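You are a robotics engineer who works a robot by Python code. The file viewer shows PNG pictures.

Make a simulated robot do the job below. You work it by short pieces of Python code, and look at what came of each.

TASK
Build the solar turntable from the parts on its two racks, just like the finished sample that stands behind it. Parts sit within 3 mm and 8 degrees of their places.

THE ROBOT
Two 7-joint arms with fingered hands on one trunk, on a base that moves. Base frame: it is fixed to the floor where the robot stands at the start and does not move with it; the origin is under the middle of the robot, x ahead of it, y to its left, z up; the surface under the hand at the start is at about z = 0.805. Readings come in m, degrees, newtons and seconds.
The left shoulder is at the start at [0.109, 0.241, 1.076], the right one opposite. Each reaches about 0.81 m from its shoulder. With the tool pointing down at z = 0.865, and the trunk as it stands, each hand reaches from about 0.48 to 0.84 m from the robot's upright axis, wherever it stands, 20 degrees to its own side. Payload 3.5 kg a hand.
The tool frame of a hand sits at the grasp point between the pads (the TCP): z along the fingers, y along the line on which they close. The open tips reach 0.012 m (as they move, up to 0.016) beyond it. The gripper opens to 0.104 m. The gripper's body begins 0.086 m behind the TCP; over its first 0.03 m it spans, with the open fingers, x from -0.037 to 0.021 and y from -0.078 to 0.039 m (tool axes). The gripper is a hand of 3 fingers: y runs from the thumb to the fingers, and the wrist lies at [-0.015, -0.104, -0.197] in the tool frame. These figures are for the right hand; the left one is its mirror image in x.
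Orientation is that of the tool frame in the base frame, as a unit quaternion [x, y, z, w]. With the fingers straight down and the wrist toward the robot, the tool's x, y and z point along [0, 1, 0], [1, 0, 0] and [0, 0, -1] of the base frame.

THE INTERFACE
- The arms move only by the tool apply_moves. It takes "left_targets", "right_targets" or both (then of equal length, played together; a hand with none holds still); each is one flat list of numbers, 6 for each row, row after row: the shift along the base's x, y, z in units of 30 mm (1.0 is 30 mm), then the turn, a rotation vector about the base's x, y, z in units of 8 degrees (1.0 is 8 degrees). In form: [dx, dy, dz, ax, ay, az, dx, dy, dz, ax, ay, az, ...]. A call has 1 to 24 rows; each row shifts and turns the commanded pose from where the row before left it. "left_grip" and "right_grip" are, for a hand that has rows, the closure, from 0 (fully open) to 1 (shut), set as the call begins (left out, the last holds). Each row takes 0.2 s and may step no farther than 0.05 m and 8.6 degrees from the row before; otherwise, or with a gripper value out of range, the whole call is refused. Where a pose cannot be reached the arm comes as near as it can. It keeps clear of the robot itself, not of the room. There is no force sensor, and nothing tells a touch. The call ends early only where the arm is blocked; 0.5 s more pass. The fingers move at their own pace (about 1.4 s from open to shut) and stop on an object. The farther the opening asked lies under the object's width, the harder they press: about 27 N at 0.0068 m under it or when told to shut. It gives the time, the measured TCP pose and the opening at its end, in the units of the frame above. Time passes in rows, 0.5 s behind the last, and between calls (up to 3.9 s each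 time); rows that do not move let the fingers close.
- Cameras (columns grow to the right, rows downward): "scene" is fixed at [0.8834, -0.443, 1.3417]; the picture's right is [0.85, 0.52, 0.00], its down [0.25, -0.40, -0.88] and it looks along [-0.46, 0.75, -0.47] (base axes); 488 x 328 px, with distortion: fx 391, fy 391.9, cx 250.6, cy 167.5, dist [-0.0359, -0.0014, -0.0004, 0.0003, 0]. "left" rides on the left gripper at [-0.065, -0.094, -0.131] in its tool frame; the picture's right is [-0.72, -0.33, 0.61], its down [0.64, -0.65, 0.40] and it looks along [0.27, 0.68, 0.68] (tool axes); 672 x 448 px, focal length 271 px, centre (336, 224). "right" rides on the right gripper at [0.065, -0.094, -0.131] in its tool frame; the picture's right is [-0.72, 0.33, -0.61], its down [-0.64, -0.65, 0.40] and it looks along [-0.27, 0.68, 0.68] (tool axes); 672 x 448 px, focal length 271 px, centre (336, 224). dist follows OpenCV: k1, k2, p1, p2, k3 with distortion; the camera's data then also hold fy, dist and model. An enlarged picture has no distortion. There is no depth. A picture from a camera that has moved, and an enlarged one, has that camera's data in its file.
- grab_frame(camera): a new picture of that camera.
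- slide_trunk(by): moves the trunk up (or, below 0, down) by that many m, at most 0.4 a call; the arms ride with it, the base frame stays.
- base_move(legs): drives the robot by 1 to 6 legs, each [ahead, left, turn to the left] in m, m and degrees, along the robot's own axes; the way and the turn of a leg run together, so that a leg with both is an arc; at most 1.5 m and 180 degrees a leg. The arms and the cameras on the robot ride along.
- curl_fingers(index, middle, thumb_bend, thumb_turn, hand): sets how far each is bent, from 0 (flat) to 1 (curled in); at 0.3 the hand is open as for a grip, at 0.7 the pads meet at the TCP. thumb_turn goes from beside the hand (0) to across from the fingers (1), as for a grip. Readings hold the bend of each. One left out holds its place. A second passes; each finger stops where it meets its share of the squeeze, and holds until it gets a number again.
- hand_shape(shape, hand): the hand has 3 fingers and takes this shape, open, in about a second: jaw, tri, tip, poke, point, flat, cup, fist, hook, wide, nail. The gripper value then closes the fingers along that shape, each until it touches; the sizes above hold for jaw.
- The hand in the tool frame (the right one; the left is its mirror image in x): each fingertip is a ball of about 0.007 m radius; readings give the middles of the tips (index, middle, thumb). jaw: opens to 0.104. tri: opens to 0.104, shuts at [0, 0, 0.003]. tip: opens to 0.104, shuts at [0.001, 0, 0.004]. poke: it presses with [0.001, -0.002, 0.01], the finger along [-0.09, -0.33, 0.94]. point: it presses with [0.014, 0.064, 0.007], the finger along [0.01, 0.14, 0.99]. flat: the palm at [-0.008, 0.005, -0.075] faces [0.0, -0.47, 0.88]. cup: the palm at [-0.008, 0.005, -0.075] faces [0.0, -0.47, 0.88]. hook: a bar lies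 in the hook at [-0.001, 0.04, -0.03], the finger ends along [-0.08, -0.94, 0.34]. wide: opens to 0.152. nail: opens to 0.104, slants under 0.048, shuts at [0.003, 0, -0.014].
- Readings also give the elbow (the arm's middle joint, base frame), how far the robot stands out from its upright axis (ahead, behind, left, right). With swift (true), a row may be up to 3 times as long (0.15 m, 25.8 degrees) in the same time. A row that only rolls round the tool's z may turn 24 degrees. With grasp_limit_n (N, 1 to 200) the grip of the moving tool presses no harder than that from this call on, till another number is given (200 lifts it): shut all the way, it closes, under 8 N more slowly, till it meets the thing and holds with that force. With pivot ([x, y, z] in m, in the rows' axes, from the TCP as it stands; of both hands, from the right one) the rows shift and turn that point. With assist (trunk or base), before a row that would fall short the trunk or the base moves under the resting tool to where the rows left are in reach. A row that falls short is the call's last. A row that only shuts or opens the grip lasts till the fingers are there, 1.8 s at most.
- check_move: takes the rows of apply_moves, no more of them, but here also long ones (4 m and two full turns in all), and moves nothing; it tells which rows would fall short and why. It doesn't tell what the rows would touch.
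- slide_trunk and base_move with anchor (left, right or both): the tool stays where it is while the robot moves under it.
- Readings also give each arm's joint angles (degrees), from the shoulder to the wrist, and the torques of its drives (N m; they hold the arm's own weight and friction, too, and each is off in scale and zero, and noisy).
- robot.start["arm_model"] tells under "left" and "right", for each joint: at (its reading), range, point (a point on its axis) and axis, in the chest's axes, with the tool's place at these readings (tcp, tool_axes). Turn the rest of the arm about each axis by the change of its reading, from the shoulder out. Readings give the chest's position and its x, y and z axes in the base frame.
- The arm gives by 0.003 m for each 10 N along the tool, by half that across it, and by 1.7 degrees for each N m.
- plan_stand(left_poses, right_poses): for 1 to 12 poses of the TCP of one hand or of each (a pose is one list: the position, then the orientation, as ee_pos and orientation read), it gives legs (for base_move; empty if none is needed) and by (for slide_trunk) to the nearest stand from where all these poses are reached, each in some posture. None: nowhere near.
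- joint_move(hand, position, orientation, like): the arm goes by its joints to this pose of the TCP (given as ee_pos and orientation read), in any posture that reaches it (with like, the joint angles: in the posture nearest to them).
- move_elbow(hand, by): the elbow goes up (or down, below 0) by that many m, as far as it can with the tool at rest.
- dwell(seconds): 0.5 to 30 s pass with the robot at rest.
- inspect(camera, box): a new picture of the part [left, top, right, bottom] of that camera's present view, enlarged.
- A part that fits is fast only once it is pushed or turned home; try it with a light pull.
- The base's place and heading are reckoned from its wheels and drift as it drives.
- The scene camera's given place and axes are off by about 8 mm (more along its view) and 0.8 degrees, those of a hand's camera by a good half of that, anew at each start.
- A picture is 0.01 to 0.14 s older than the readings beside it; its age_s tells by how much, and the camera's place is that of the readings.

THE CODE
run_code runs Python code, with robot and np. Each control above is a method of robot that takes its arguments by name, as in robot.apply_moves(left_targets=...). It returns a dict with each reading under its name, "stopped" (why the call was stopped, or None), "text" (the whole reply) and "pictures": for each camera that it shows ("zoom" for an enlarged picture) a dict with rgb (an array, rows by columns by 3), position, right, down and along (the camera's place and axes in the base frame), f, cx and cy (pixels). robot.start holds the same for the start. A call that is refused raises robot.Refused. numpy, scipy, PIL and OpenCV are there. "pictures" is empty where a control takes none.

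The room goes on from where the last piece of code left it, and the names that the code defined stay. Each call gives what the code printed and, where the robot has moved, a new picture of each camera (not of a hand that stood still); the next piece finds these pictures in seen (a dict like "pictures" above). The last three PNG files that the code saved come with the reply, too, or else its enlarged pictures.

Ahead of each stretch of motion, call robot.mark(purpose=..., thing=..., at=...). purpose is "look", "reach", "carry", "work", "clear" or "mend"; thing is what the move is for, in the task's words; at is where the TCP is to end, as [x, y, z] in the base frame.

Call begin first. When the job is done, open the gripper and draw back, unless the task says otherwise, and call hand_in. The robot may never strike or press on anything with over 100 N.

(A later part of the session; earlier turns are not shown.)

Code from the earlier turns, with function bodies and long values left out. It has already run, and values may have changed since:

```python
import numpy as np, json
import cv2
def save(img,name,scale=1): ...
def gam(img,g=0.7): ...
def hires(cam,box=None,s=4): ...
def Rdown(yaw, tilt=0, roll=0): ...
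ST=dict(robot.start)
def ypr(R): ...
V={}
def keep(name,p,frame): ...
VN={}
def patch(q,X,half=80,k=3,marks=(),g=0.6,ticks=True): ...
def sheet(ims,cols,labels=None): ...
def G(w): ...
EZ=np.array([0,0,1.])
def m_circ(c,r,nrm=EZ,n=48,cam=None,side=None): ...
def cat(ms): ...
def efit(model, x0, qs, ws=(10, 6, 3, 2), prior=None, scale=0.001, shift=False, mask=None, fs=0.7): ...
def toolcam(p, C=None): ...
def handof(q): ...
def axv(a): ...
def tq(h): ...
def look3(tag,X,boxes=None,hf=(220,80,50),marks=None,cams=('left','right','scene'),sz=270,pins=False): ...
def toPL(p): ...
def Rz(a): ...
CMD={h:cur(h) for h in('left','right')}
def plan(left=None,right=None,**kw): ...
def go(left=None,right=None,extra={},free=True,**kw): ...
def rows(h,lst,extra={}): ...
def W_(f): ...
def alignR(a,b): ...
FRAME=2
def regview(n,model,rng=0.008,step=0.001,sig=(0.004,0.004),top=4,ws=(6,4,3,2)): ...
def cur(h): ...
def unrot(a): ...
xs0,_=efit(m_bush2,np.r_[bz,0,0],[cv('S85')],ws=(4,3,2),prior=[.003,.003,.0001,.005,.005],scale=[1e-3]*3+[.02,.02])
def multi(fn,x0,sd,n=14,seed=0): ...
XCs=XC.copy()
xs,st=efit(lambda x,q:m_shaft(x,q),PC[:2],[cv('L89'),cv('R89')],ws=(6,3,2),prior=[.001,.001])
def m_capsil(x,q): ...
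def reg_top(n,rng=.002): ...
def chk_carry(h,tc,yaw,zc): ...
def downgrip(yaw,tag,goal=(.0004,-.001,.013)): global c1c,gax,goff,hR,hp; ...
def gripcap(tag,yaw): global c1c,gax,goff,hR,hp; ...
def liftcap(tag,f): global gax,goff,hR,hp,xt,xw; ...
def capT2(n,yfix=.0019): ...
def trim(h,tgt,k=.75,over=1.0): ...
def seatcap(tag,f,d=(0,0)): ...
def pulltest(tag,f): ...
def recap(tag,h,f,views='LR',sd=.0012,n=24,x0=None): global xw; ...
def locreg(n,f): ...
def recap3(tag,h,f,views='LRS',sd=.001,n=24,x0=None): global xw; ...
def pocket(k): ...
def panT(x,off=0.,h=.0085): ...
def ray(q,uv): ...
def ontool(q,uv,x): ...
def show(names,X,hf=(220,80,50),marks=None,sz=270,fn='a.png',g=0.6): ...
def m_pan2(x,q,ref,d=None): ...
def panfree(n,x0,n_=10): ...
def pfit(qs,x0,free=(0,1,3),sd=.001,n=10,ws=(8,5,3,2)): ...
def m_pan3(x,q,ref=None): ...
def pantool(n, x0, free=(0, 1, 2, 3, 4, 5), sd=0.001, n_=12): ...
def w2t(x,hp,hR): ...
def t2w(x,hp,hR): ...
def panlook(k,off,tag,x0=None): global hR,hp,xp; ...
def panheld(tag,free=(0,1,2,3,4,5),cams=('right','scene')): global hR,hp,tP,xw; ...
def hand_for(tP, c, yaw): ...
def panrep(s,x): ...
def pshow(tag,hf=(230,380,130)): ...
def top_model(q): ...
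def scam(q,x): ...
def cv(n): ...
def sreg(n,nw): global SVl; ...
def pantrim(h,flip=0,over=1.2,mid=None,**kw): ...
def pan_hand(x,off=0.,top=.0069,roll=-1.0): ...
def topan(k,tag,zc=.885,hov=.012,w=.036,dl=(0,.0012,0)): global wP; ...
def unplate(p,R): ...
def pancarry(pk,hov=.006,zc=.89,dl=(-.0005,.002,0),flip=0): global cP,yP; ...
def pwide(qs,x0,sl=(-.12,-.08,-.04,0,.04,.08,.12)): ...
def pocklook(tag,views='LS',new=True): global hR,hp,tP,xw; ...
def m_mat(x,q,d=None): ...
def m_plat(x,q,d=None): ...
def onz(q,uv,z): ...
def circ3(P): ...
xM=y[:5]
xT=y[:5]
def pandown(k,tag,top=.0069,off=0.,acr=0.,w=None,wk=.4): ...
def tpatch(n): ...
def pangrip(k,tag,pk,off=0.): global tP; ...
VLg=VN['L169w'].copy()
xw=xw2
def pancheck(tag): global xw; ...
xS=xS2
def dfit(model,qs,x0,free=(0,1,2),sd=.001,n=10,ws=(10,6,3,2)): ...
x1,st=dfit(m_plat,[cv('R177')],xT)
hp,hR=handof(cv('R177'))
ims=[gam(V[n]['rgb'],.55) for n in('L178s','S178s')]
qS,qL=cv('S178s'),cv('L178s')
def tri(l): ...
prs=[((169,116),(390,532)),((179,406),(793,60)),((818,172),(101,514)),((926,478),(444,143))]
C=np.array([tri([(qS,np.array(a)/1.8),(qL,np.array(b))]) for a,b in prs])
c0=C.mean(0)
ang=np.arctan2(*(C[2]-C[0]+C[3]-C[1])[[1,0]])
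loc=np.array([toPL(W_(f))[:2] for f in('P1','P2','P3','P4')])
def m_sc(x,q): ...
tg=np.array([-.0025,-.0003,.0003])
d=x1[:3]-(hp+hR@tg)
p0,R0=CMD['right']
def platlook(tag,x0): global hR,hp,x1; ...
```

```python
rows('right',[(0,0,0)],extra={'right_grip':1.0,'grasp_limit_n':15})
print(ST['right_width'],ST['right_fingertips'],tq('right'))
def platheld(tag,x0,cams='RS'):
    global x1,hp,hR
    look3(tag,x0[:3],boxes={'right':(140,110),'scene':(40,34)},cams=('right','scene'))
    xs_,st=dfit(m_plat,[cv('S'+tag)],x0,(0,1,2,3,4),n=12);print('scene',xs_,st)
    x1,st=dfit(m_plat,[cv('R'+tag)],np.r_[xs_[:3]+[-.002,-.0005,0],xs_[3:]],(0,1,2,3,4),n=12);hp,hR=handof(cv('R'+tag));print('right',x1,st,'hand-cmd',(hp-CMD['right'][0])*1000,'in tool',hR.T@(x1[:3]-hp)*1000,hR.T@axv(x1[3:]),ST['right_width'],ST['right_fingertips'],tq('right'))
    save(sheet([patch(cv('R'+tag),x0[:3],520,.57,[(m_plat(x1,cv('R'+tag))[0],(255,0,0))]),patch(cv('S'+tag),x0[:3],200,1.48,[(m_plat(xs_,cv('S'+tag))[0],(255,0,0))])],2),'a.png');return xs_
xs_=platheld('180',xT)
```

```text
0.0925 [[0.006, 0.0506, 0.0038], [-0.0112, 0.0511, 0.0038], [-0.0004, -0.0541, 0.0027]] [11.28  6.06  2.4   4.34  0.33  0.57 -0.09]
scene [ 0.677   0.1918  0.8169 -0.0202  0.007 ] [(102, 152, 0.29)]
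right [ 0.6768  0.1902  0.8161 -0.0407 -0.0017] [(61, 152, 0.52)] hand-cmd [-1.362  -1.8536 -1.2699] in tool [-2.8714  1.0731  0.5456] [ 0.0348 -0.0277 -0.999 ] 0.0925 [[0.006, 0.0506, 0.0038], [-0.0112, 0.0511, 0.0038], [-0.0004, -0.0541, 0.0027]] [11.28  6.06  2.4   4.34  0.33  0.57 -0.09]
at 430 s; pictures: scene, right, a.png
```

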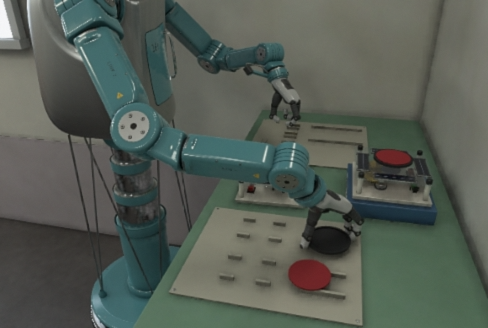

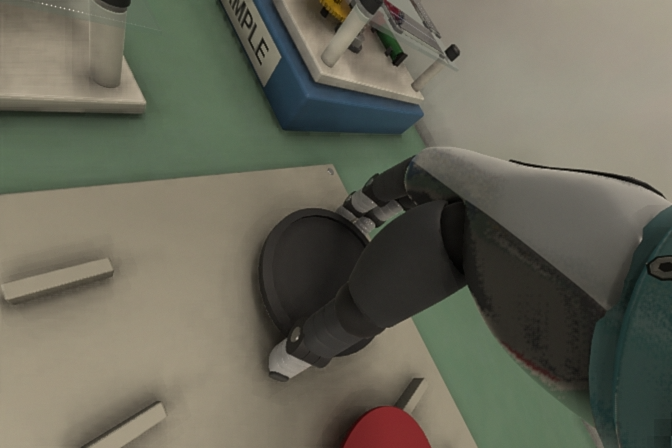

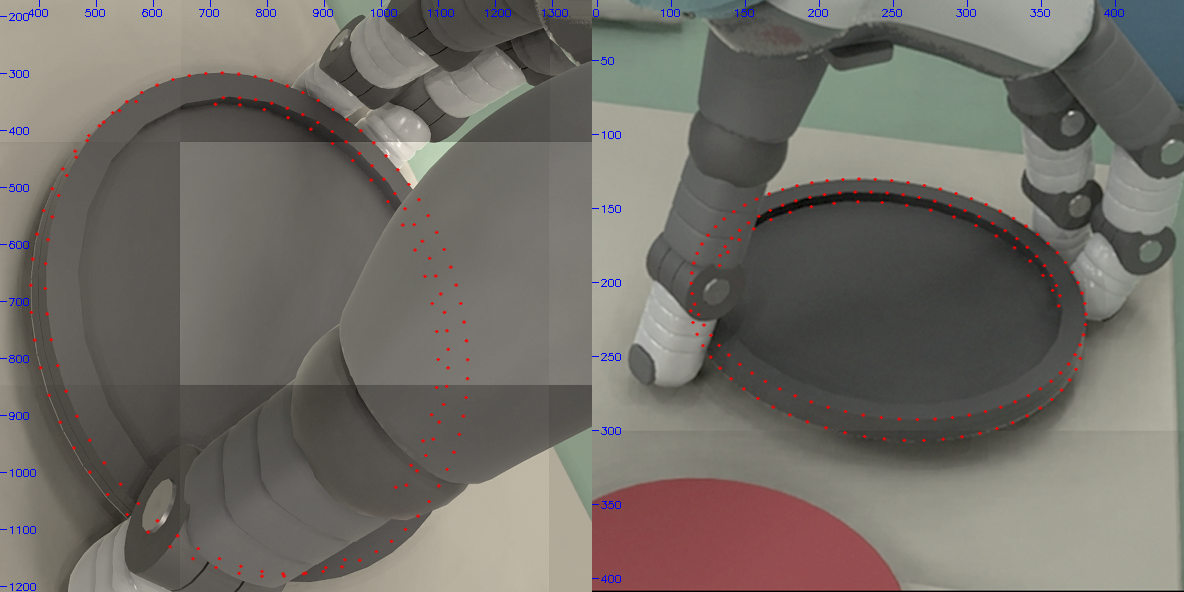

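```python
cT=np.r_[xS[:2],XCs[2]+.0209]
robot.mark(purpose='carry',thing='platter',at=list(map(float,cT)))
rows('right',[(0,0,.003),(0,0,.005),(0,0,.005)])
x0=xs_.copy();x0[2]+=.013;xs_=platheld('181',x0)
```

```text
scene [ 0.6771  0.1921  0.8297 -0.0511 -0.0219] [(110, 152, 0.39)]
right [ 0.6762  0.1907  0.8288 -0.0368 -0.0488] [(27, 152, 0.57)] hand-cmd [-0.2446 -0.3985  0.1198] in tool [-2.1466 -0.7869  2.196 ] [-0.0003 -0.0614 -0.9981] 0.0883 [[0.0068, 0.0478, 0.0044], [-0.0107, 0.0489, 0.0039], [-0.0009, -0.0518, 0.0046]] [11.75  6.69  2.65  4.38  0.34  0.55 -0.07]
at 431 s; pictures: scene, right, a.png
```

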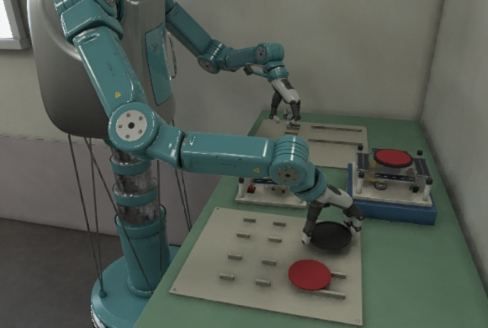

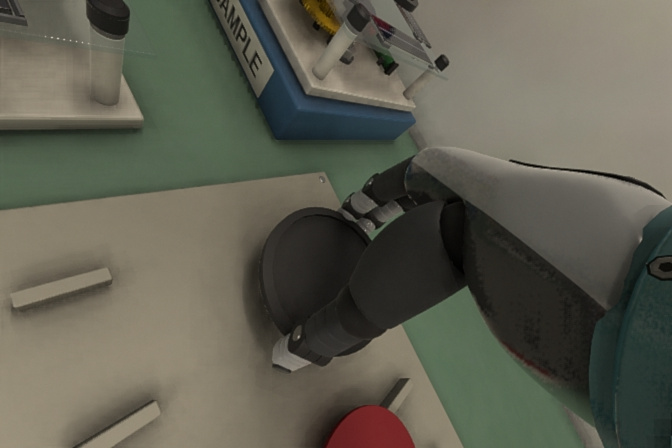

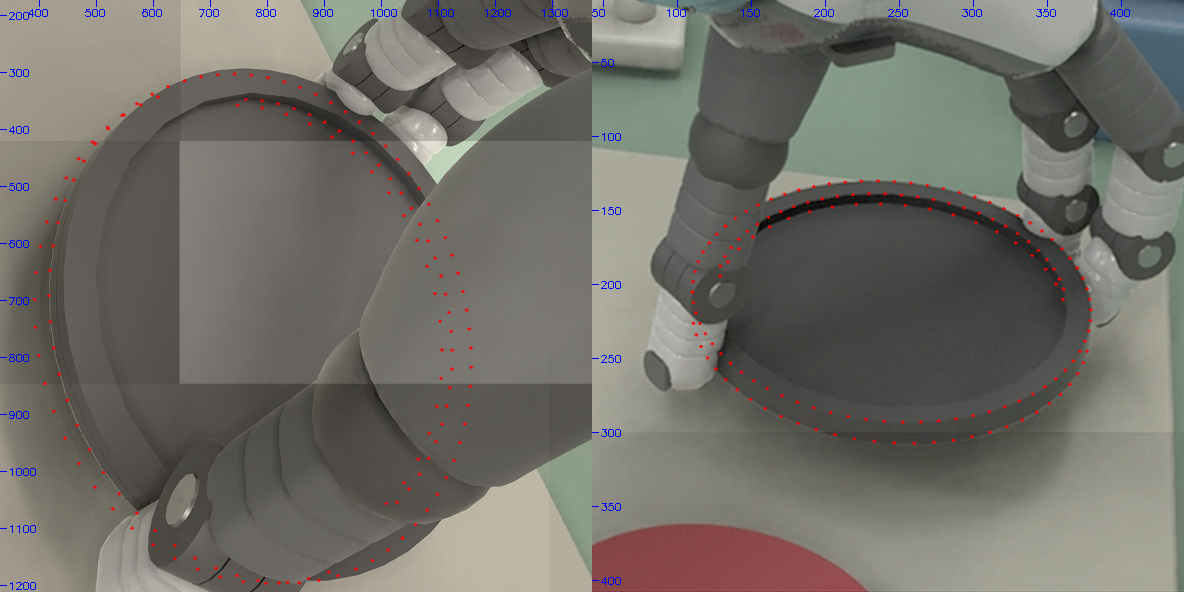

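```python
look3('182',xs_[:3],boxes={'right':(140,110),'scene':(40,34)},cams=('right','scene'))
def pl_wide(qs,x0,n=30):
    return dfit(m_plat,qs,x0,(0,1,2,3,4),sd=.0018,n=n,ws=(16,10,6,3,2))
for t_ in('181','182'):
    a,st=pl_wide([cv('S'+t_)],xs_,12);print(t_,'scene',a,st)
    b,st=pl_wide([cv('R'+t_)],a);hp,hR=handof(cv('R'+t_));print('right',b,st,hR.T@(b[:3]-hp)*1000,hR.T@axv(b[3:]))
g=[cv2.cvtColor(patch(toolcam(V['R'+t_]),np.array([0,0,0.]),480,.6,ticks=False),cv2.COLOR_RGB2GRAY) for t_ in('181','182')]
save(sheet([np.stack([g[0],g[1],g[1]],2),patch(cv('R182'),b[:3],480,.6,[(m_plat(b,cv('R182'))[0],(255,0,0))]),patch(cv('S182'),a[:3],180,1.6)],3),'a.png')
```

```text
181 scene [ 0.6771  0.1921  0.8297 -0.051  -0.0219] [(110, 152, 0.39)]
right [ 0.677   0.1906  0.833  -0.0536 -0.0235] [(77, 152, 0.48)] [-2.8959 -0.3764 -1.9898] [ 0.0289 -0.0529 -0.9982]
182 scene [ 0.677   0.1925  0.8294 -0.0511 -0.0226] [(108, 152, 0.37)]
right [ 0.677   0.1906  0.833  -0.0537 -0.0235] [(77, 152, 0.48)] [-2.8947 -0.3759 -1.9887] [ 0.0289 -0.0529 -0.9982]
at 431 s; pictures: a.png
```

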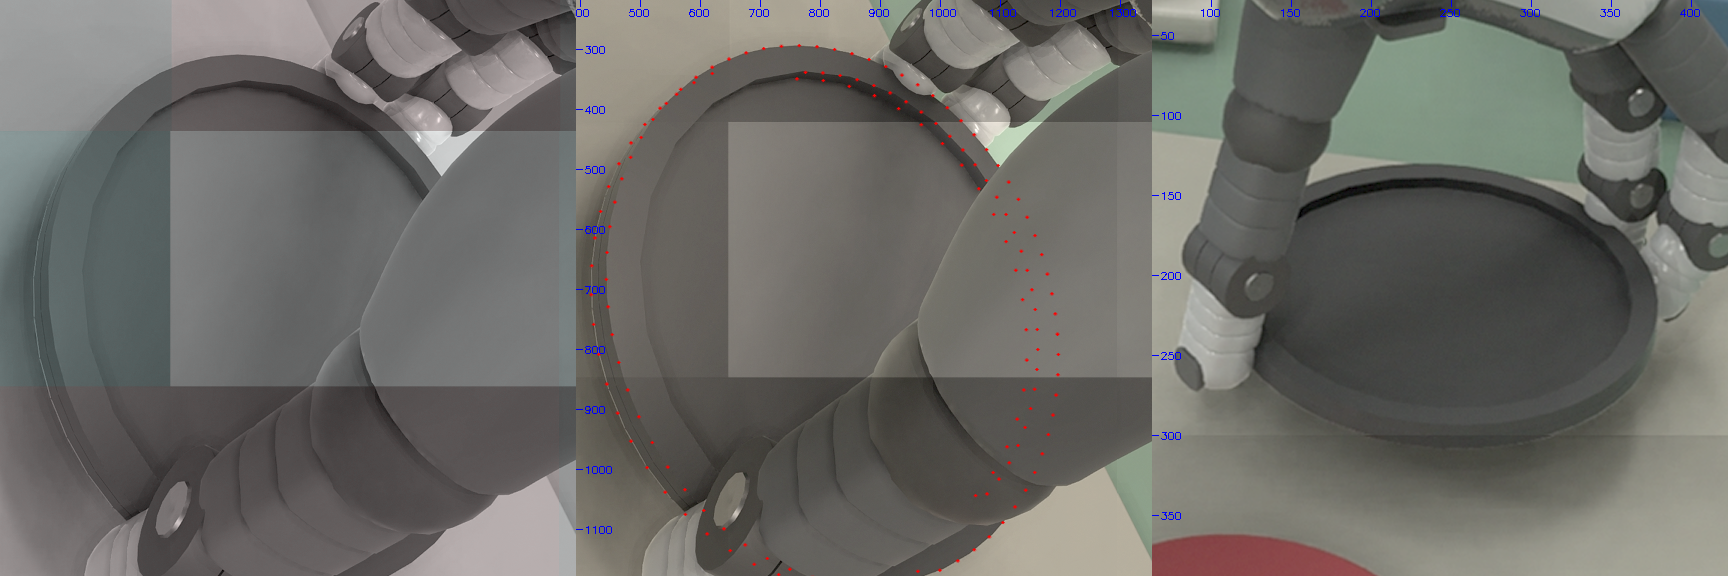

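```python
goff=hR.T@(b[:3]-hp);gax=hR.T@axv(b[3:])
def disccarry(c,yaw,zc,what,hov,dl=(-.001,.0018,0)):
    p0,R0=CMD['right'];Q=Rz(yaw-ypr(R0)[0])@alignR(R0@gax,EZ);R1=Q@R0;p1=unplate(c+EZ*hov,R1)[0]-R1@goff+dl
    ws=[(np.r_[p0[:2],zc],R0),(np.r_[p1[:2],zc],R1),(p1,R1)];k=dict(acc=.009,vend=.003,blend=.025)
    a,n=plan(right=ws,**k);t=robot.check_move(**unrot(a))['text'];print(n,ypr(R1).round(1),t.split('\n')[0])
    if 'every row' not in t: return False
    robot.mark(purpose='carry',thing=what,at=list(map(float,p1-EZ*hov)))
    go(right=ws,free=False,**k);return True
def disclook(tag,model,c,views='LRS',wide=False,regL=True):
    global hp,hR,xw,goff,gax
    look3(tag,c+EZ*.005,boxes={'right':(150,130),'scene':(40,34),'left':(84,74)})
    keep('R'+tag+'w',hires('right',[0,60,420,448],3),FRAME);regview('R'+tag+'w',top_model,rng=.003,sig=(.0006,.0015));VN['R'+tag]=VN['R'+tag+'w']
    keep('L'+tag+'w',hires('left',[330,20,620,260],5),FRAME);VN['L'+tag+'w']=VLg
    if regL: reg_top('L'+tag+'w',.002)
    VN['L'+tag]=VN['L'+tag+'w']
    keep('S'+tag+'w',hires('scene',[225,140,320,215],6),FRAME);sreg('S'+tag,'S'+tag+'w')
    hp,hR=handof(cv('R'+tag));a=hR@gax;x0=np.r_[hp+hR@goff,a[:2]/a[2]]
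    print('by hand',((x0[:3]-c)*1000).round(2),np.degrees(x0[3:]).round(1),'hand-cmd',((hp-CMD['right'][0])*1000).round(1),ST['right_width'],tq('right'))
    qs=[cv(v+tag) for v in views]
    xw,st=dfit(model,qs,x0,(0,1,2,3,4),sd=.0015 if wide else .0007,n=16 if wide else 10,ws=(14,8,5,3,2) if wide else (8,5,3,2))
    print('fit',((xw[:3]-c)*1000).round(2),np.degrees(xw[3:]).round(2),st)
    no,na=hR.T@(xw[:3]-hp),hR.T@axv(xw[3:]);print('in hand',(no*1000).round(1),'change',((no-goff)*1000).round(1),np.degrees(na-gax).round(1));goff,gax=no,na
    save(sheet([patch(cv(v+tag),xw[:3],h_,290/h_,[(model(xw,cv(v+tag))[0],(255,0,0))],g=.5) for v,h_ in zip('LRS',(380,520,140))],3),'a.png')
if disccarry(cT,55,.905,'platter',.012): disclook('183',m_plat,cT,wide=True)
```

```text
14 [55.  -3.   1.7] every row is in reach
right 14 rows; err mm [ 0.1 -1.  -2.1] deg [ 0.09 -0.01 -0.36] w 0.0876 elbow uv [ 0.289 -0.086  1.011] tq [8.71, 2.99, 2.45, 4.59]
R183w pose fix mm [ 2.3 -1.5  0.7] deg [ 0.22 -0.01  0.58] inl 294 / 372 0.42
L183w pose fix mm [-0.6 -1.   0.1] deg [-0.1   0.03  0.51] inl 351 / 485 0.54
S183w mm [ 0.55 -0.31] deg 0.64 408 592 0.52
by hand [-0.33  0.04 10.04] [-0.  -0.2] hand-cmd [ 1.1 -2.1 -2. ] 0.0876 [ 8.71  2.99  2.45  4.59 -0.09  0.73 -0.1 ]
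fit [-0.64 -0.02 10.67] [0.15 0.09] [(132, 152, 0.44), (42, 152, 0.64), (121, 152, 0.45)]
in hand [-2.7 -0.6 -2.6] change [ 0.2 -0.3 -0.6] [ 0.   0.3 -0. ]
at 434 s; pictures: scene, right, a.png
```

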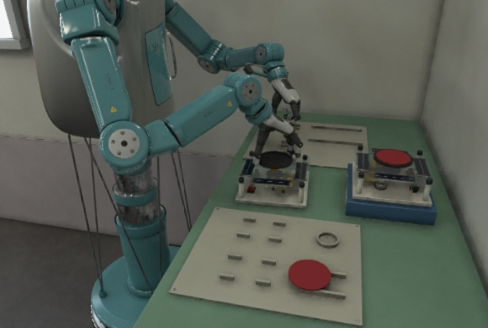

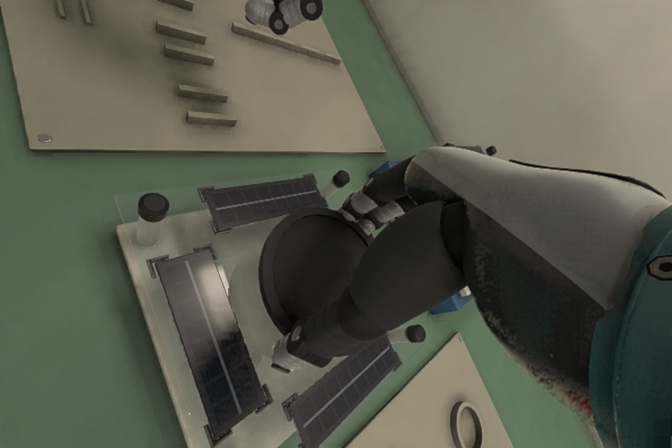

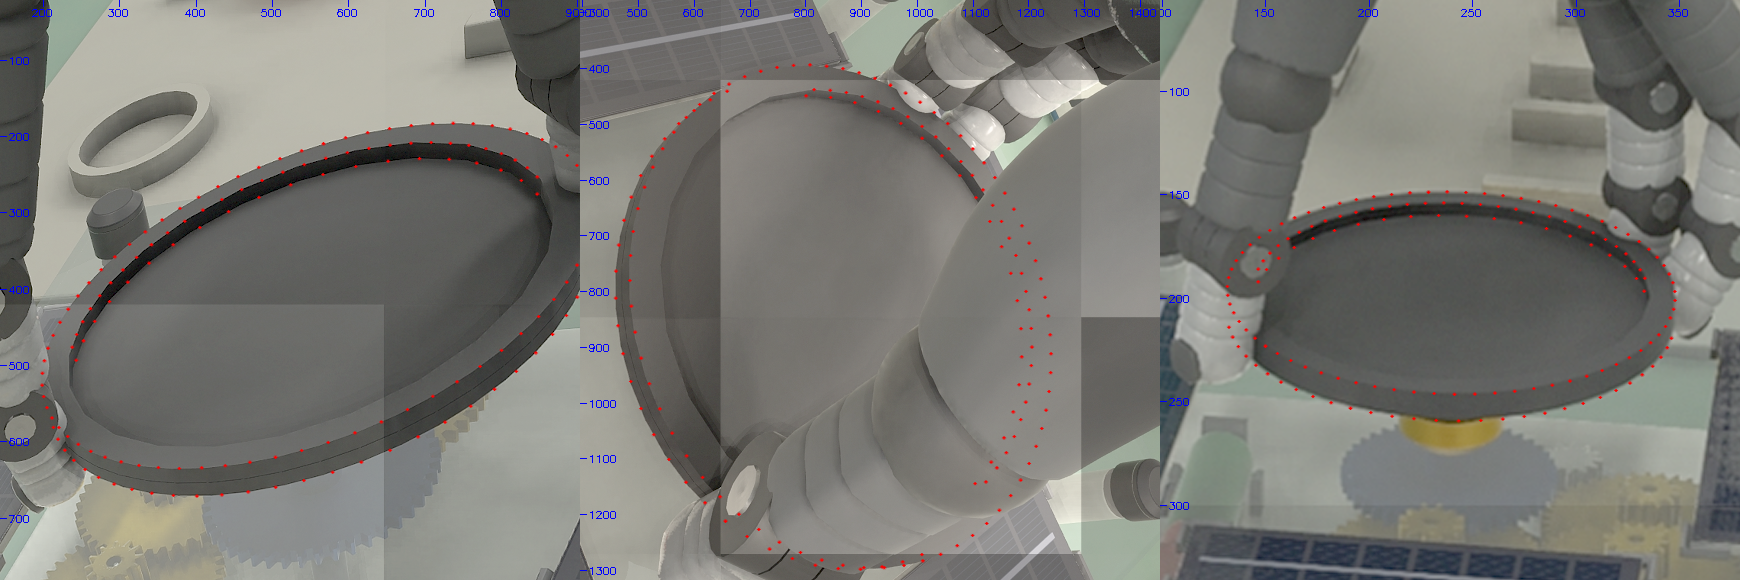

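```python
rows('right',[(.0007,0,-.0015),(0,0,-.002),(0,0,-.002),(0,0,-.002)])
disclook('184',m_plat,cT,views='LS')
```

```text
R184w pose fix mm [ 1.8 -2.9 -0.3] deg [0.69 0.   0.53] inl 227 / 346 0.43
L184w pose fix mm [-1.1 -1.2 -0.1] deg [-0.1  -0.05  0.56] inl 385 / 488 0.54
S184w mm [ 0.6  -0.31] deg 0.61 409 592 0.52
by hand [0.62 0.26 4.16] [ 0.2 -0.5] hand-cmd [ 1.7 -1.7 -0.9] 0.0876 [ 8.77  2.74  2.43  4.73 -0.14  0.73 -0.09]
fit [0.65 0.48 5.41] [0.12 0.11] [(134, 152, 0.38), (121, 152, 0.34)]
in hand [-2.5 -0.5 -3.8] change [ 0.1  0.1 -1.2] [ 0.4  0.4 -0. ]
at 435 s; pictures: scene, right, a.png
```

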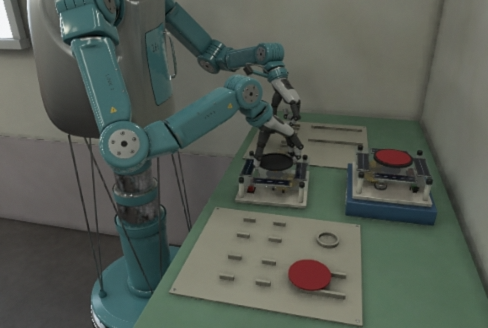

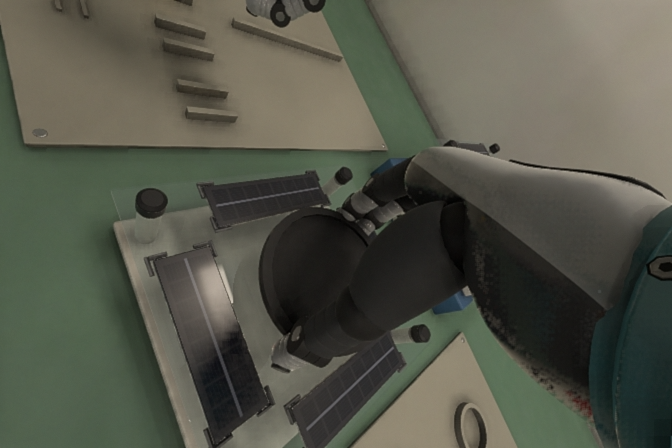

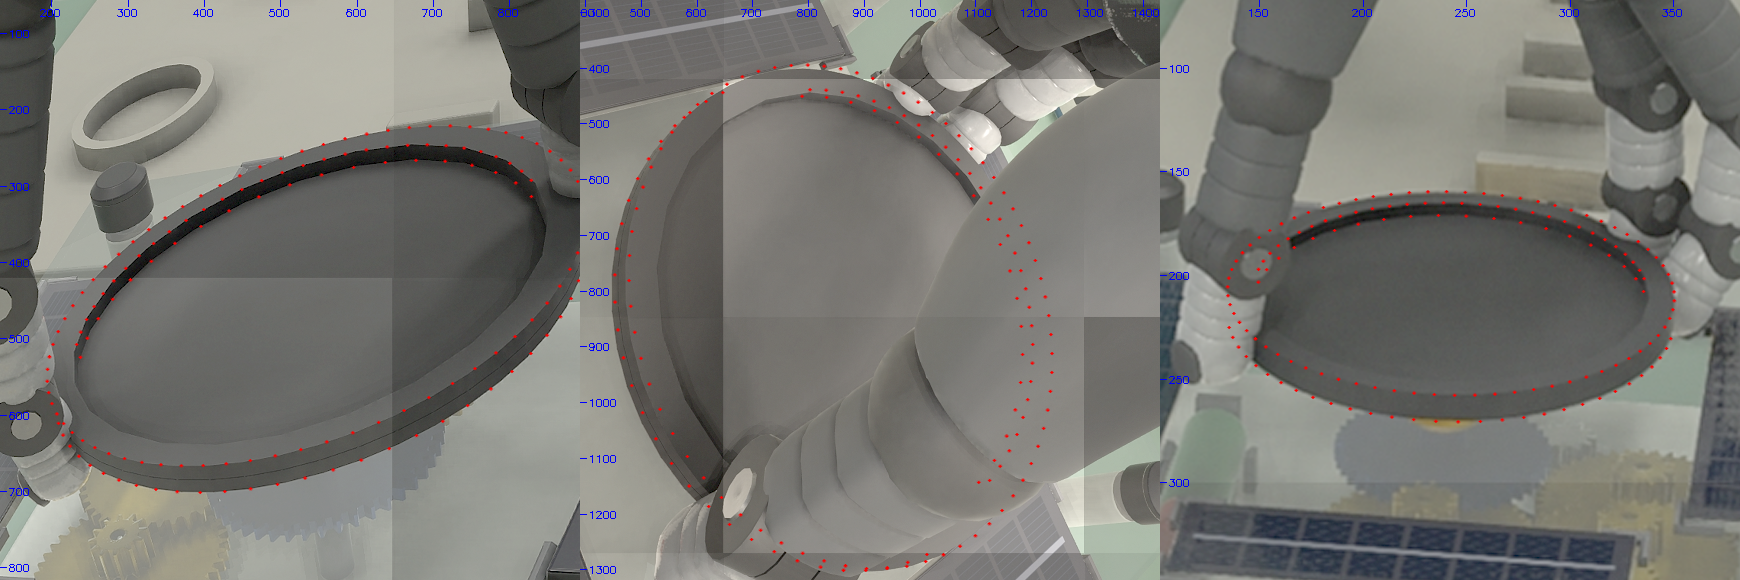

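```python
rows('right',[(-.0005,-.0003,-.0015),(0,0,-.002),(0,0,-.002)])
disclook('185',m_plat,cT,views='LS')
```

```text
R185w pose fix mm [ 2.1 -3.5 -1. ] deg [0.92 0.08 0.49] inl 245 / 342 0.47
L185w pose fix mm [-1.  -1.2 -0.3] deg [-0.1  -0.06  0.58] inl 382 / 514 0.52
S185w mm [ 0.55 -0.3 ] deg 0.61 407 592 0.52
by hand [-0.54  0.53  0.39] [ 0.1 -0.1] hand-cmd [ 1.  -1.4 -0.5] 0.0881 [ 8.5   2.91  1.86  2.96 -0.21  0.51 -0.15]
fit [-0.06  0.38  0.89] [-0.16  0.15] [(127, 152, 0.43), (115, 152, 0.37)]
in hand [-3.  -0.4 -4.4] change [-0.5  0.1 -0.5] [0.3 0.1 0. ]
at 436 s; pictures: scene, right, a.png
```

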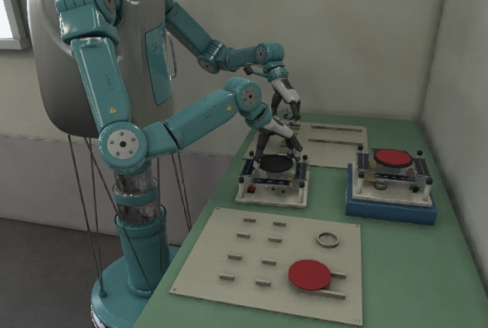

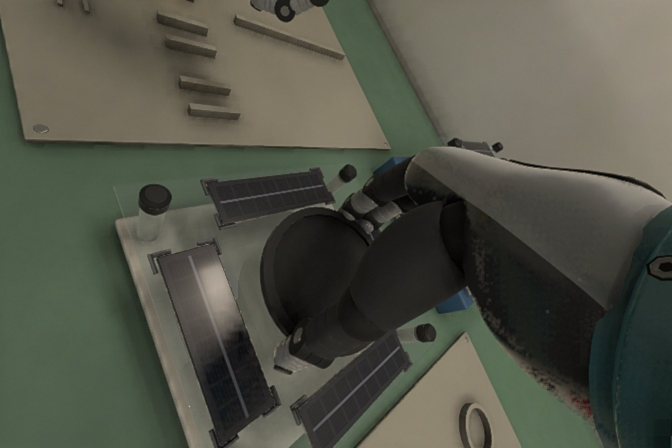

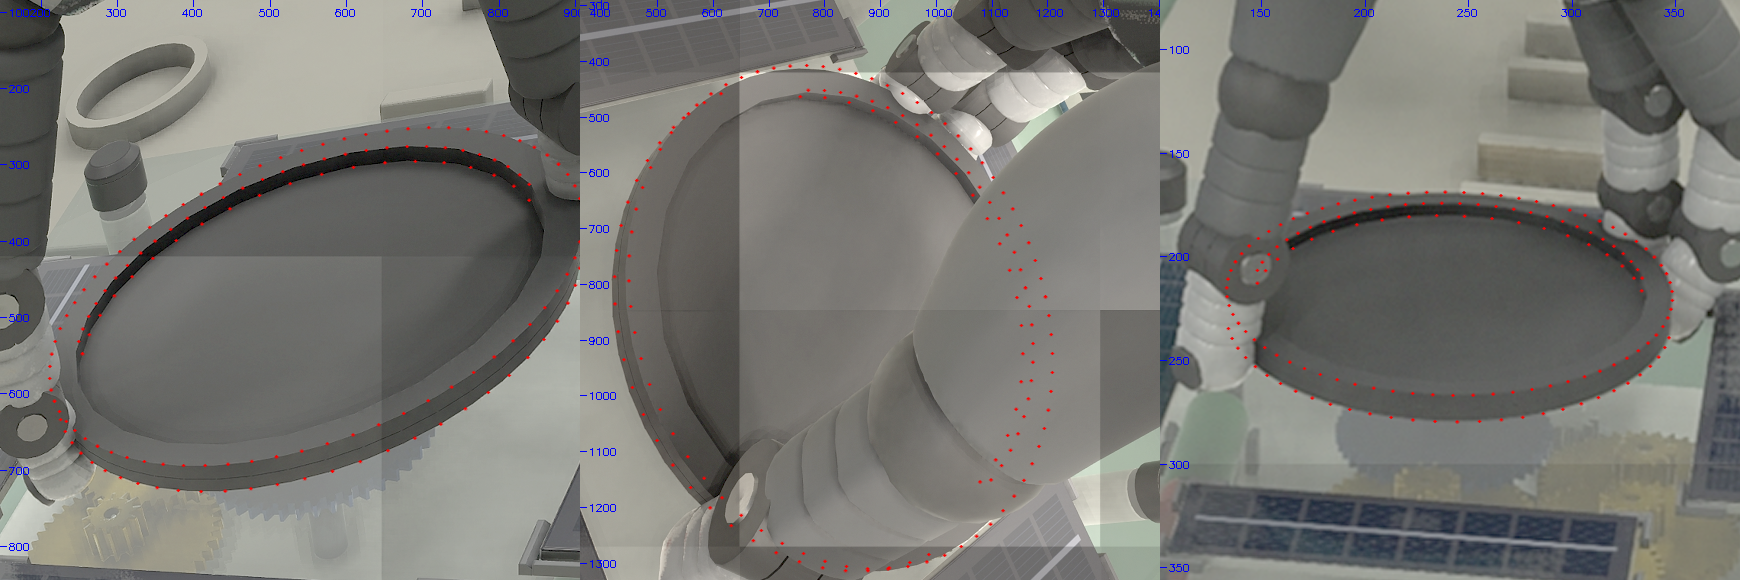

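```python
robot.mark(purpose='work',thing='platter',at=list(map(float,cur('right')[0]-[0,0,.001])))
rows('right',[(0,0,-.0017),(0,0,-.0017),(0,0,-.0016)])
disclook('186',m_plat,cT,views='LS')
```

```text
R186w pose fix mm [ 2.3 -1.2  0.6] deg [0.07 0.01 0.66] inl 240 / 338 0.4
L186w pose fix mm [-0.9 -1.2 -0.1] deg [-0.09 -0.03  0.56] inl 397 / 510 0.53
S186w mm [ 0.57 -0.33] deg 0.61 415 592 0.53
by hand [ 0.25  0.37 -0.3 ] [-0.3  0.8] hand-cmd [ 1.3 -1.4  3.3] 0.086 [ 5.96  3.83  1.39  0.45 -0.4   0.21 -0.18]
fit [-0.46  0.39  0.12] [-0.24  0.16] [(128, 152, 0.41), (113, 152, 0.34)]
in hand [-2.4 -0.8 -4.7] change [ 0.6 -0.4 -0.4] [-0.5 -0.5  0. ]
at 437 s; pictures: scene, a.png
```

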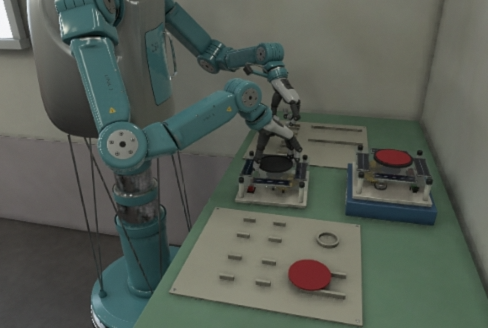

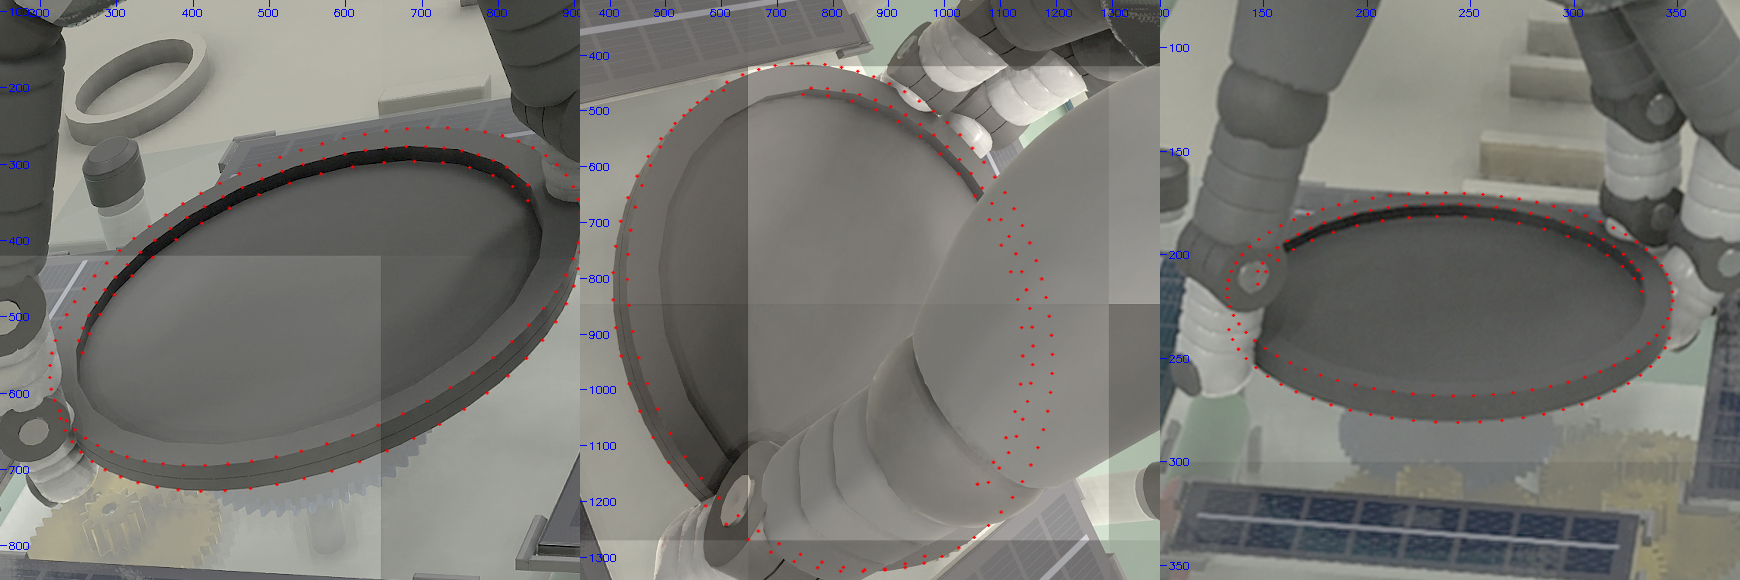

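```python
rows('right',[(0,0,-.002)])
disclook('187',m_plat,cT,views='LS')
rows('right',[(0,0,.003),(0,0,.003),(0,0,.0025)])
disclook('188',m_plat,cT,views='LS')
Xg=np.r_[xS[:2],.84]
def cmp2(ns,X,h_,k):
    g=[cv2.cvtColor(patch(cv(n),X,h_,k,ticks=False),cv2.COLOR_RGB2GRAY).astype(float) for n in ns]
    g=[np.clip((a-np.percentile(a,2))/(np.percentile(a,98)-np.percentile(a,2))*255,0,255).astype(np.uint8) for a in g]
    return np.stack([g[0],g[1],g[1]],2)
save(sheet([cmp2(['L187w','L188w'],Xg,200,1.5),cmp2(['S187w','S188w'],Xg,90,3.33)],2),'b.png')
```

```text
R187w pose fix mm [ 3.  -2.2 -0.2] deg [0.17 0.   0.64] inl 243 / 334 0.4
L187w pose fix mm [-1.  -1.3 -0.1] deg [-0.1  -0.04  0.57] inl 392 / 515 0.53
S187w mm [ 0.58 -0.3 ] deg 0.63 402 592 0.53
by hand [-0.42  0.25 -0.76] [-0.3 -0. ] hand-cmd [ 1.4 -1.6  4.5] 0.0859 [ 5.29  4.03  1.07 -0.31 -0.53  0.08 -0.16]
fit [-0.95  0.13  0.2 ] [-1.33 -0.5 ] [(120, 152, 0.54), (110, 152, 0.4)]
in hand [-2.  -1.2 -5.7] change [ 0.4 -0.4 -0.9] [ 0.6 -1.   0.1]
R188w pose fix mm [ 2.9 -1.  -0. ] deg [ 0.05 -0.01  0.57] inl 278 / 355 0.43
L188w pose fix mm [-1.  -1.2 -0.2] deg [-0.11 -0.05  0.57] inl 386 / 514 0.53
S188w mm [ 0.59 -0.31] deg 0.61 414 592 0.54
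by hand [-1.08 -0.88  2.33] [-1.  -0.1] hand-cmd [ 1.2 -2.6 -1.9] 0.0867 [ 9.49  3.56  2.83  5.1  -0.18  0.84 -0.1 ]
fit [-0.65 -0.53  0.66] [-0.86 -1.7 ] [(122, 152, 0.44), (114, 152, 0.32)]
in hand [-2.2 -0.6 -4. ] change [-0.2  0.6  1.6] [-1.1 -1.2  0.1]
at 439 s; pictures: scene, a.png, b.png
```

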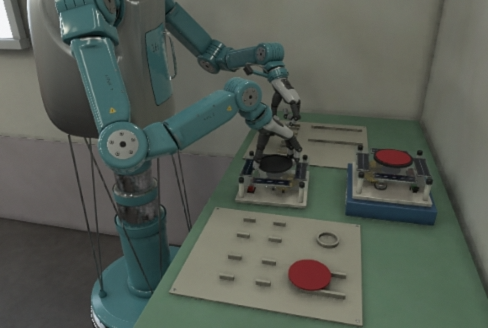

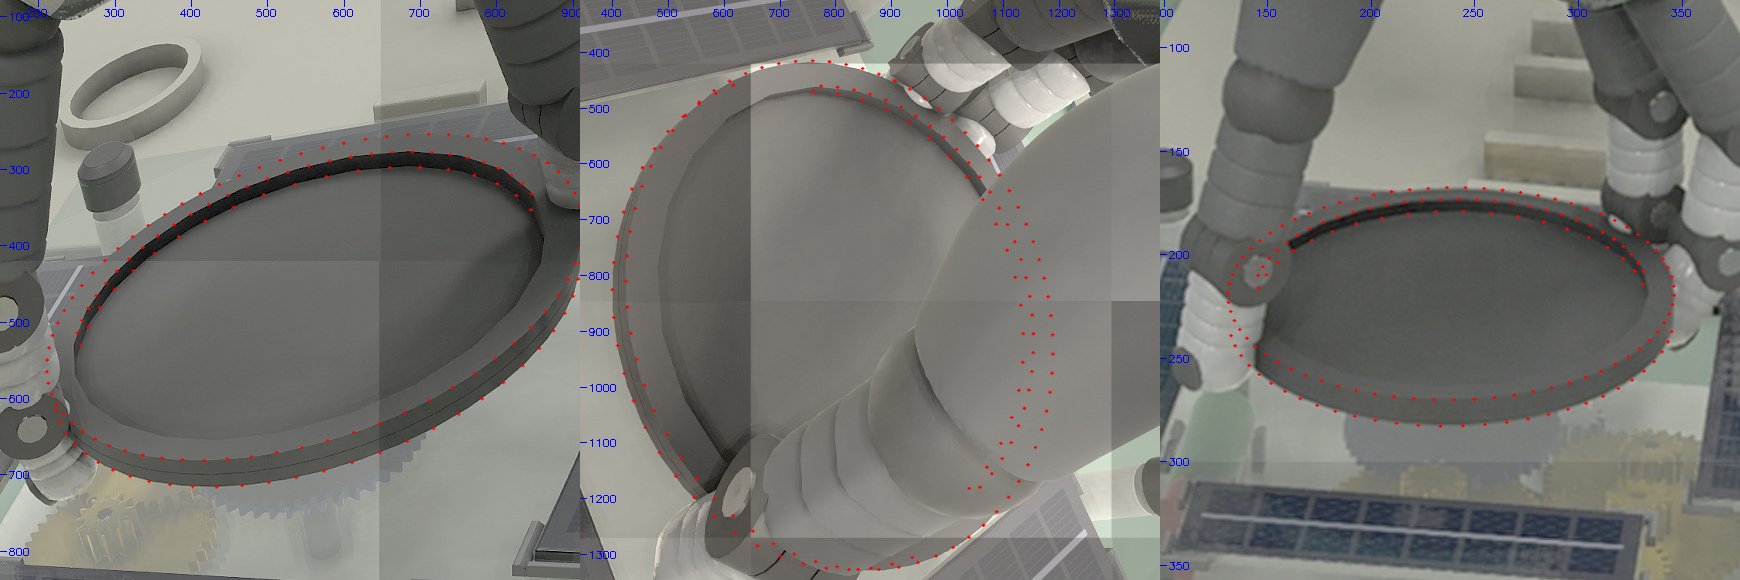

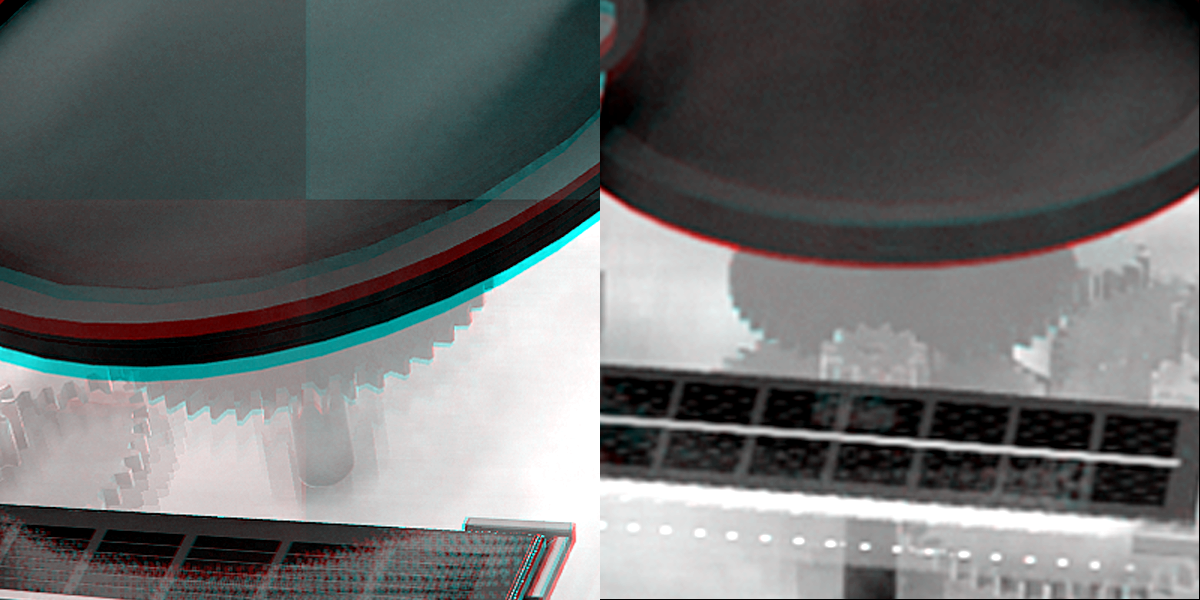

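```python
rows('right',[(0,0,-.0025)])
p0,R0=CMD['right'];robot.mark(purpose='clear',thing='platter',at=list(map(float,p0+[0,0,0.04])))
rows('right',[(0,0,0),(0,0,0.0005)],extra={'right_grip':0.0})
print(ST['right_width'],ST['right_fingertips'])
def platcheck(tag,model=m_plat,c=None,x0=None):
    c=cT if c is None else c
    look3(tag,c,boxes={'scene':(40,34),'left':(84,74)},cams=('left','scene'))
    keep('L'+tag+'w',hires('left',[330,20,620,260],5),FRAME);reg_top('L'+tag+'w',.002);VN['L'+tag]=VN['L'+tag+'w']
    keep('S'+tag+'w',hires('scene',[225,140,320,215],6),FRAME);sreg('S'+tag,'S'+tag+'w')
    x,st=dfit(model,[cv('L'+tag),cv('S'+tag)],np.r_[c,0,0] if x0 is None else x0,(0,1,2,3,4),sd=.0007,n=10,ws=(8,5,3,2));print('fit',((x[:3]-c)*1000).round(2),np.degrees(x[3:]).round(2),st)
    save(sheet([patch(cv(v+tag),x[:3],h_,290/h_,[(model(x,cv(v+tag))[0],(255,0,0))],g=.5) for v,h_ in zip('LS',(380,140))],2),'a.png');return x
xPl=platcheck('189')
```

```text
0.1027 [[0.0062, 0.058, 0.003], [-0.0098, 0.0572, 0.0045], [0.0003, -0.0597, 0.002]]
L189w pose fix mm [-0.6 -0.5  0.6] deg [-0.1   0.11  0.35] inl 248 / 418 0.55
S189w mm [ 0.49 -0.45] deg 0.67 388 592 0.5
fit [-0.39  0.34  0.15] [0.15 0.02] [(132, 152, 0.38), (125, 152, 0.4)]
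at 442 s; pictures: scene, right, a.png
```

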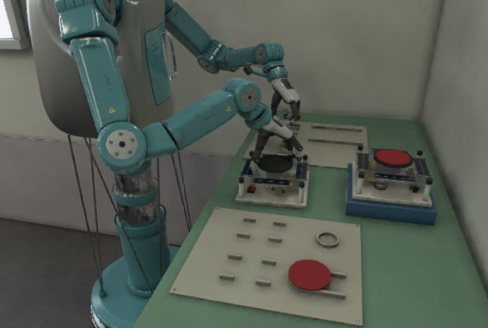

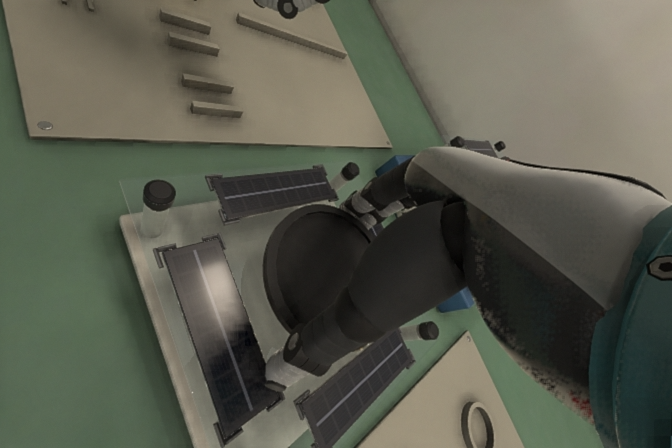

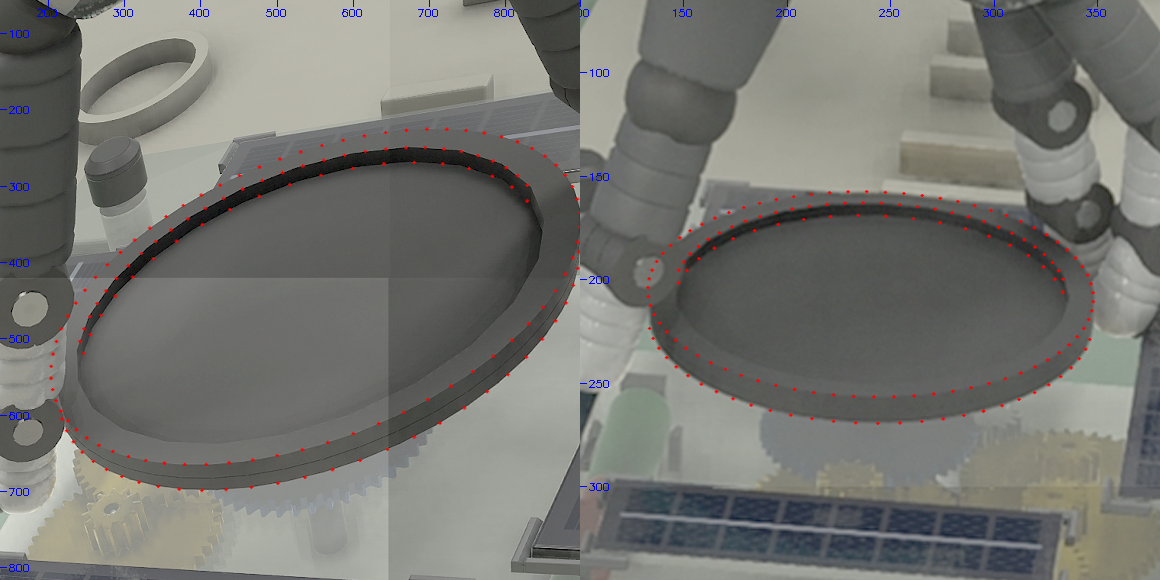

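```python
YM=13;MD=np.array([.04,.0038]);xM[3:]=0
TM=np.array([-.0025,-.0005,.0035])   # mat's top centre in the tool frame
RM=Rdown(YM,0,0);wM=(xM[:3]-RM@TM,RM);p0,R0=CMD['right']
ws=[(np.r_[p0[:2],.915],R0),(np.r_[wM[0][:2],.88],RM),(wM[0]+EZ*.022+[.0005,.0018,0],RM)]
a,n=plan(right=ws,acc=.012,vend=.005);t=robot.check_move(**unrot(a))['text'];print(n,t.split('\n')[0])
def matlook(tag,x0):
    global x1,hp,hR
    look3(tag,x0[:3],boxes={'right':(140,110),'scene':(40,34)},cams=('right','scene'))
    x1,st=dfit(m_mat,[cv('R'+tag)],x0,sd=.0015,n=16,ws=(14,8,5,3,2));hp,hR=handof(cv('R'+tag));print((x1-x0)[:3]*1000,st,'hand-cmd',(hp-CMD['right'][0])*1000,'mat in tool',hR.T@(x1[:3]-hp)*1000,ST['right_width'],ST['right_fingertips'],tq('right'))
    save(sheet([patch(cv('R'+tag),x0[:3],480,.62,[(m_mat(x1,cv('R'+tag))[0],(0,255,0))]),patch(cv('S'+tag),x0[:3],200,1.48)],2),'a.png')
if 'every row' in t:
    robot.mark(purpose='reach',thing='red mat',at=list(map(float,wM[0])))
    go(right=ws,acc=.012,vend=.005,free=False)
    matlook('190',xM)
```

```text
15 every row is in reach
right 15 rows; err mm [-1.3 -0.9  0.7] deg [ 0.    0.   -0.08] w 0.104 elbow uv [ 0.287 -0.142  1.052] tq [8.8, 7.93, 3.0, 4.62]
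[-0.9501  0.6854 -0.1638] [(56, 102, 0.5)] hand-cmd [-1.7943 -1.2912  0.7035] mat in tool [-2.4069 -0.1457 26.367 ] 0.104 [[0.0062, 0.058, 0.003], [-0.0107, 0.0591, 0.0048], [0.0003, -0.0588, 0.0021]] [ 8.8   7.93  3.    4.62 -0.12  0.67 -0.04]
at 445 s; pictures: scene, right, a.png
```

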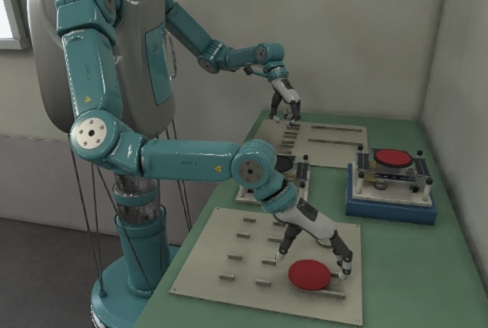

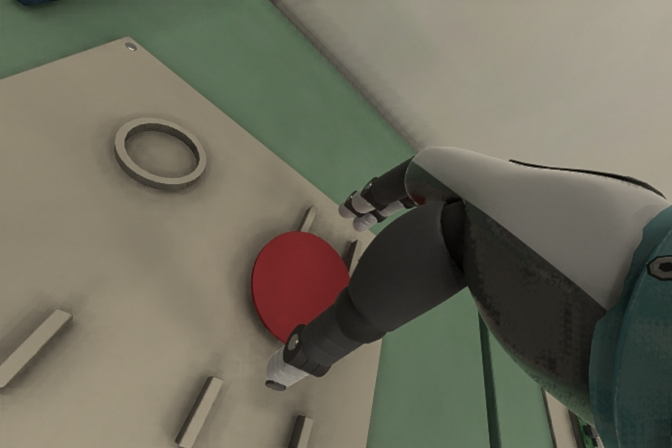

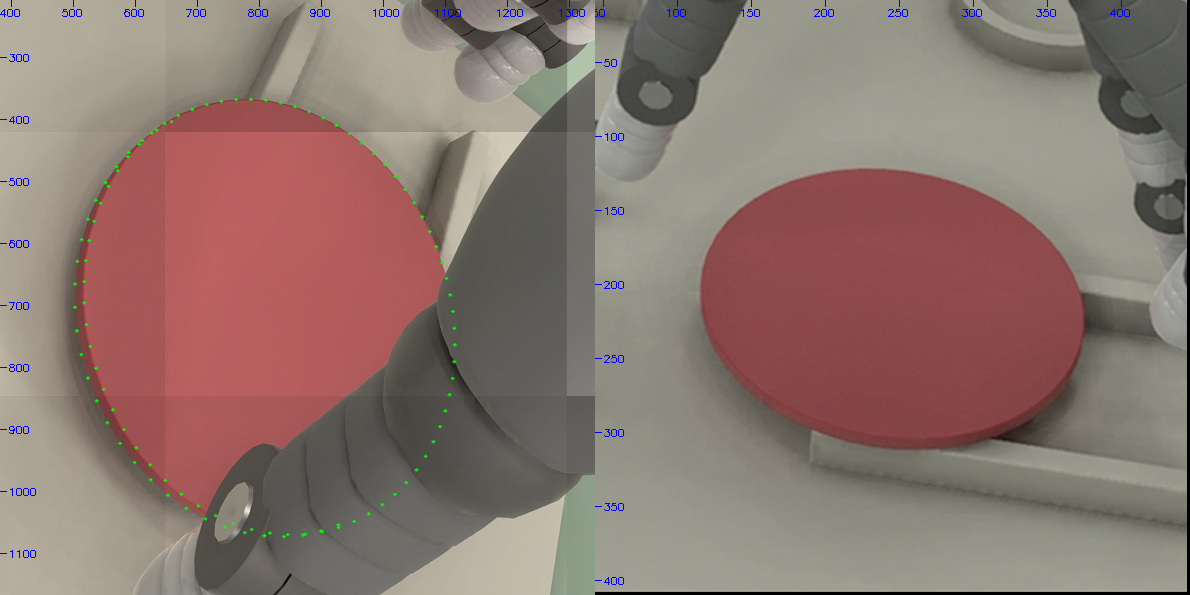

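```python
TM=np.array([-.0025,-.0008,.003]);d=x1[:3]-(hp+hR@TM);p0,R0=CMD['right'];print(d)
go(right=[(p0+d*[1,1,.4],R0),(p0+d,R0)],acc=.006,vend=.003,free=False,extra={'right_grip':G(.091)})
matlook('191',x1)
```

```text
[ 0.0006  0.0002 -0.0234]
right 4 rows; err mm [ 1.2 -2.5 -0.8] deg [-0.   -0.   -0.08] w 0.0907 elbow uv [ 0.291 -0.137  1.047] tq [9.51, 7.77, 2.64, 4.39]
[-0.2012 -0.0841  3.2809] [(37, 102, 0.61)] hand-cmd [-0.4778 -2.3448 -0.6717] mat in tool [-1.2171 -2.056  -1.6581] 0.0907 [[0.0058, 0.0503, 0.0046], [-0.0109, 0.0506, 0.0038], [0.0001, -0.0509, 0.0042]] [ 9.51  7.77  2.64  4.39 -0.05  0.67 -0.07]
at 447 s; pictures: scene, right, a.png
```

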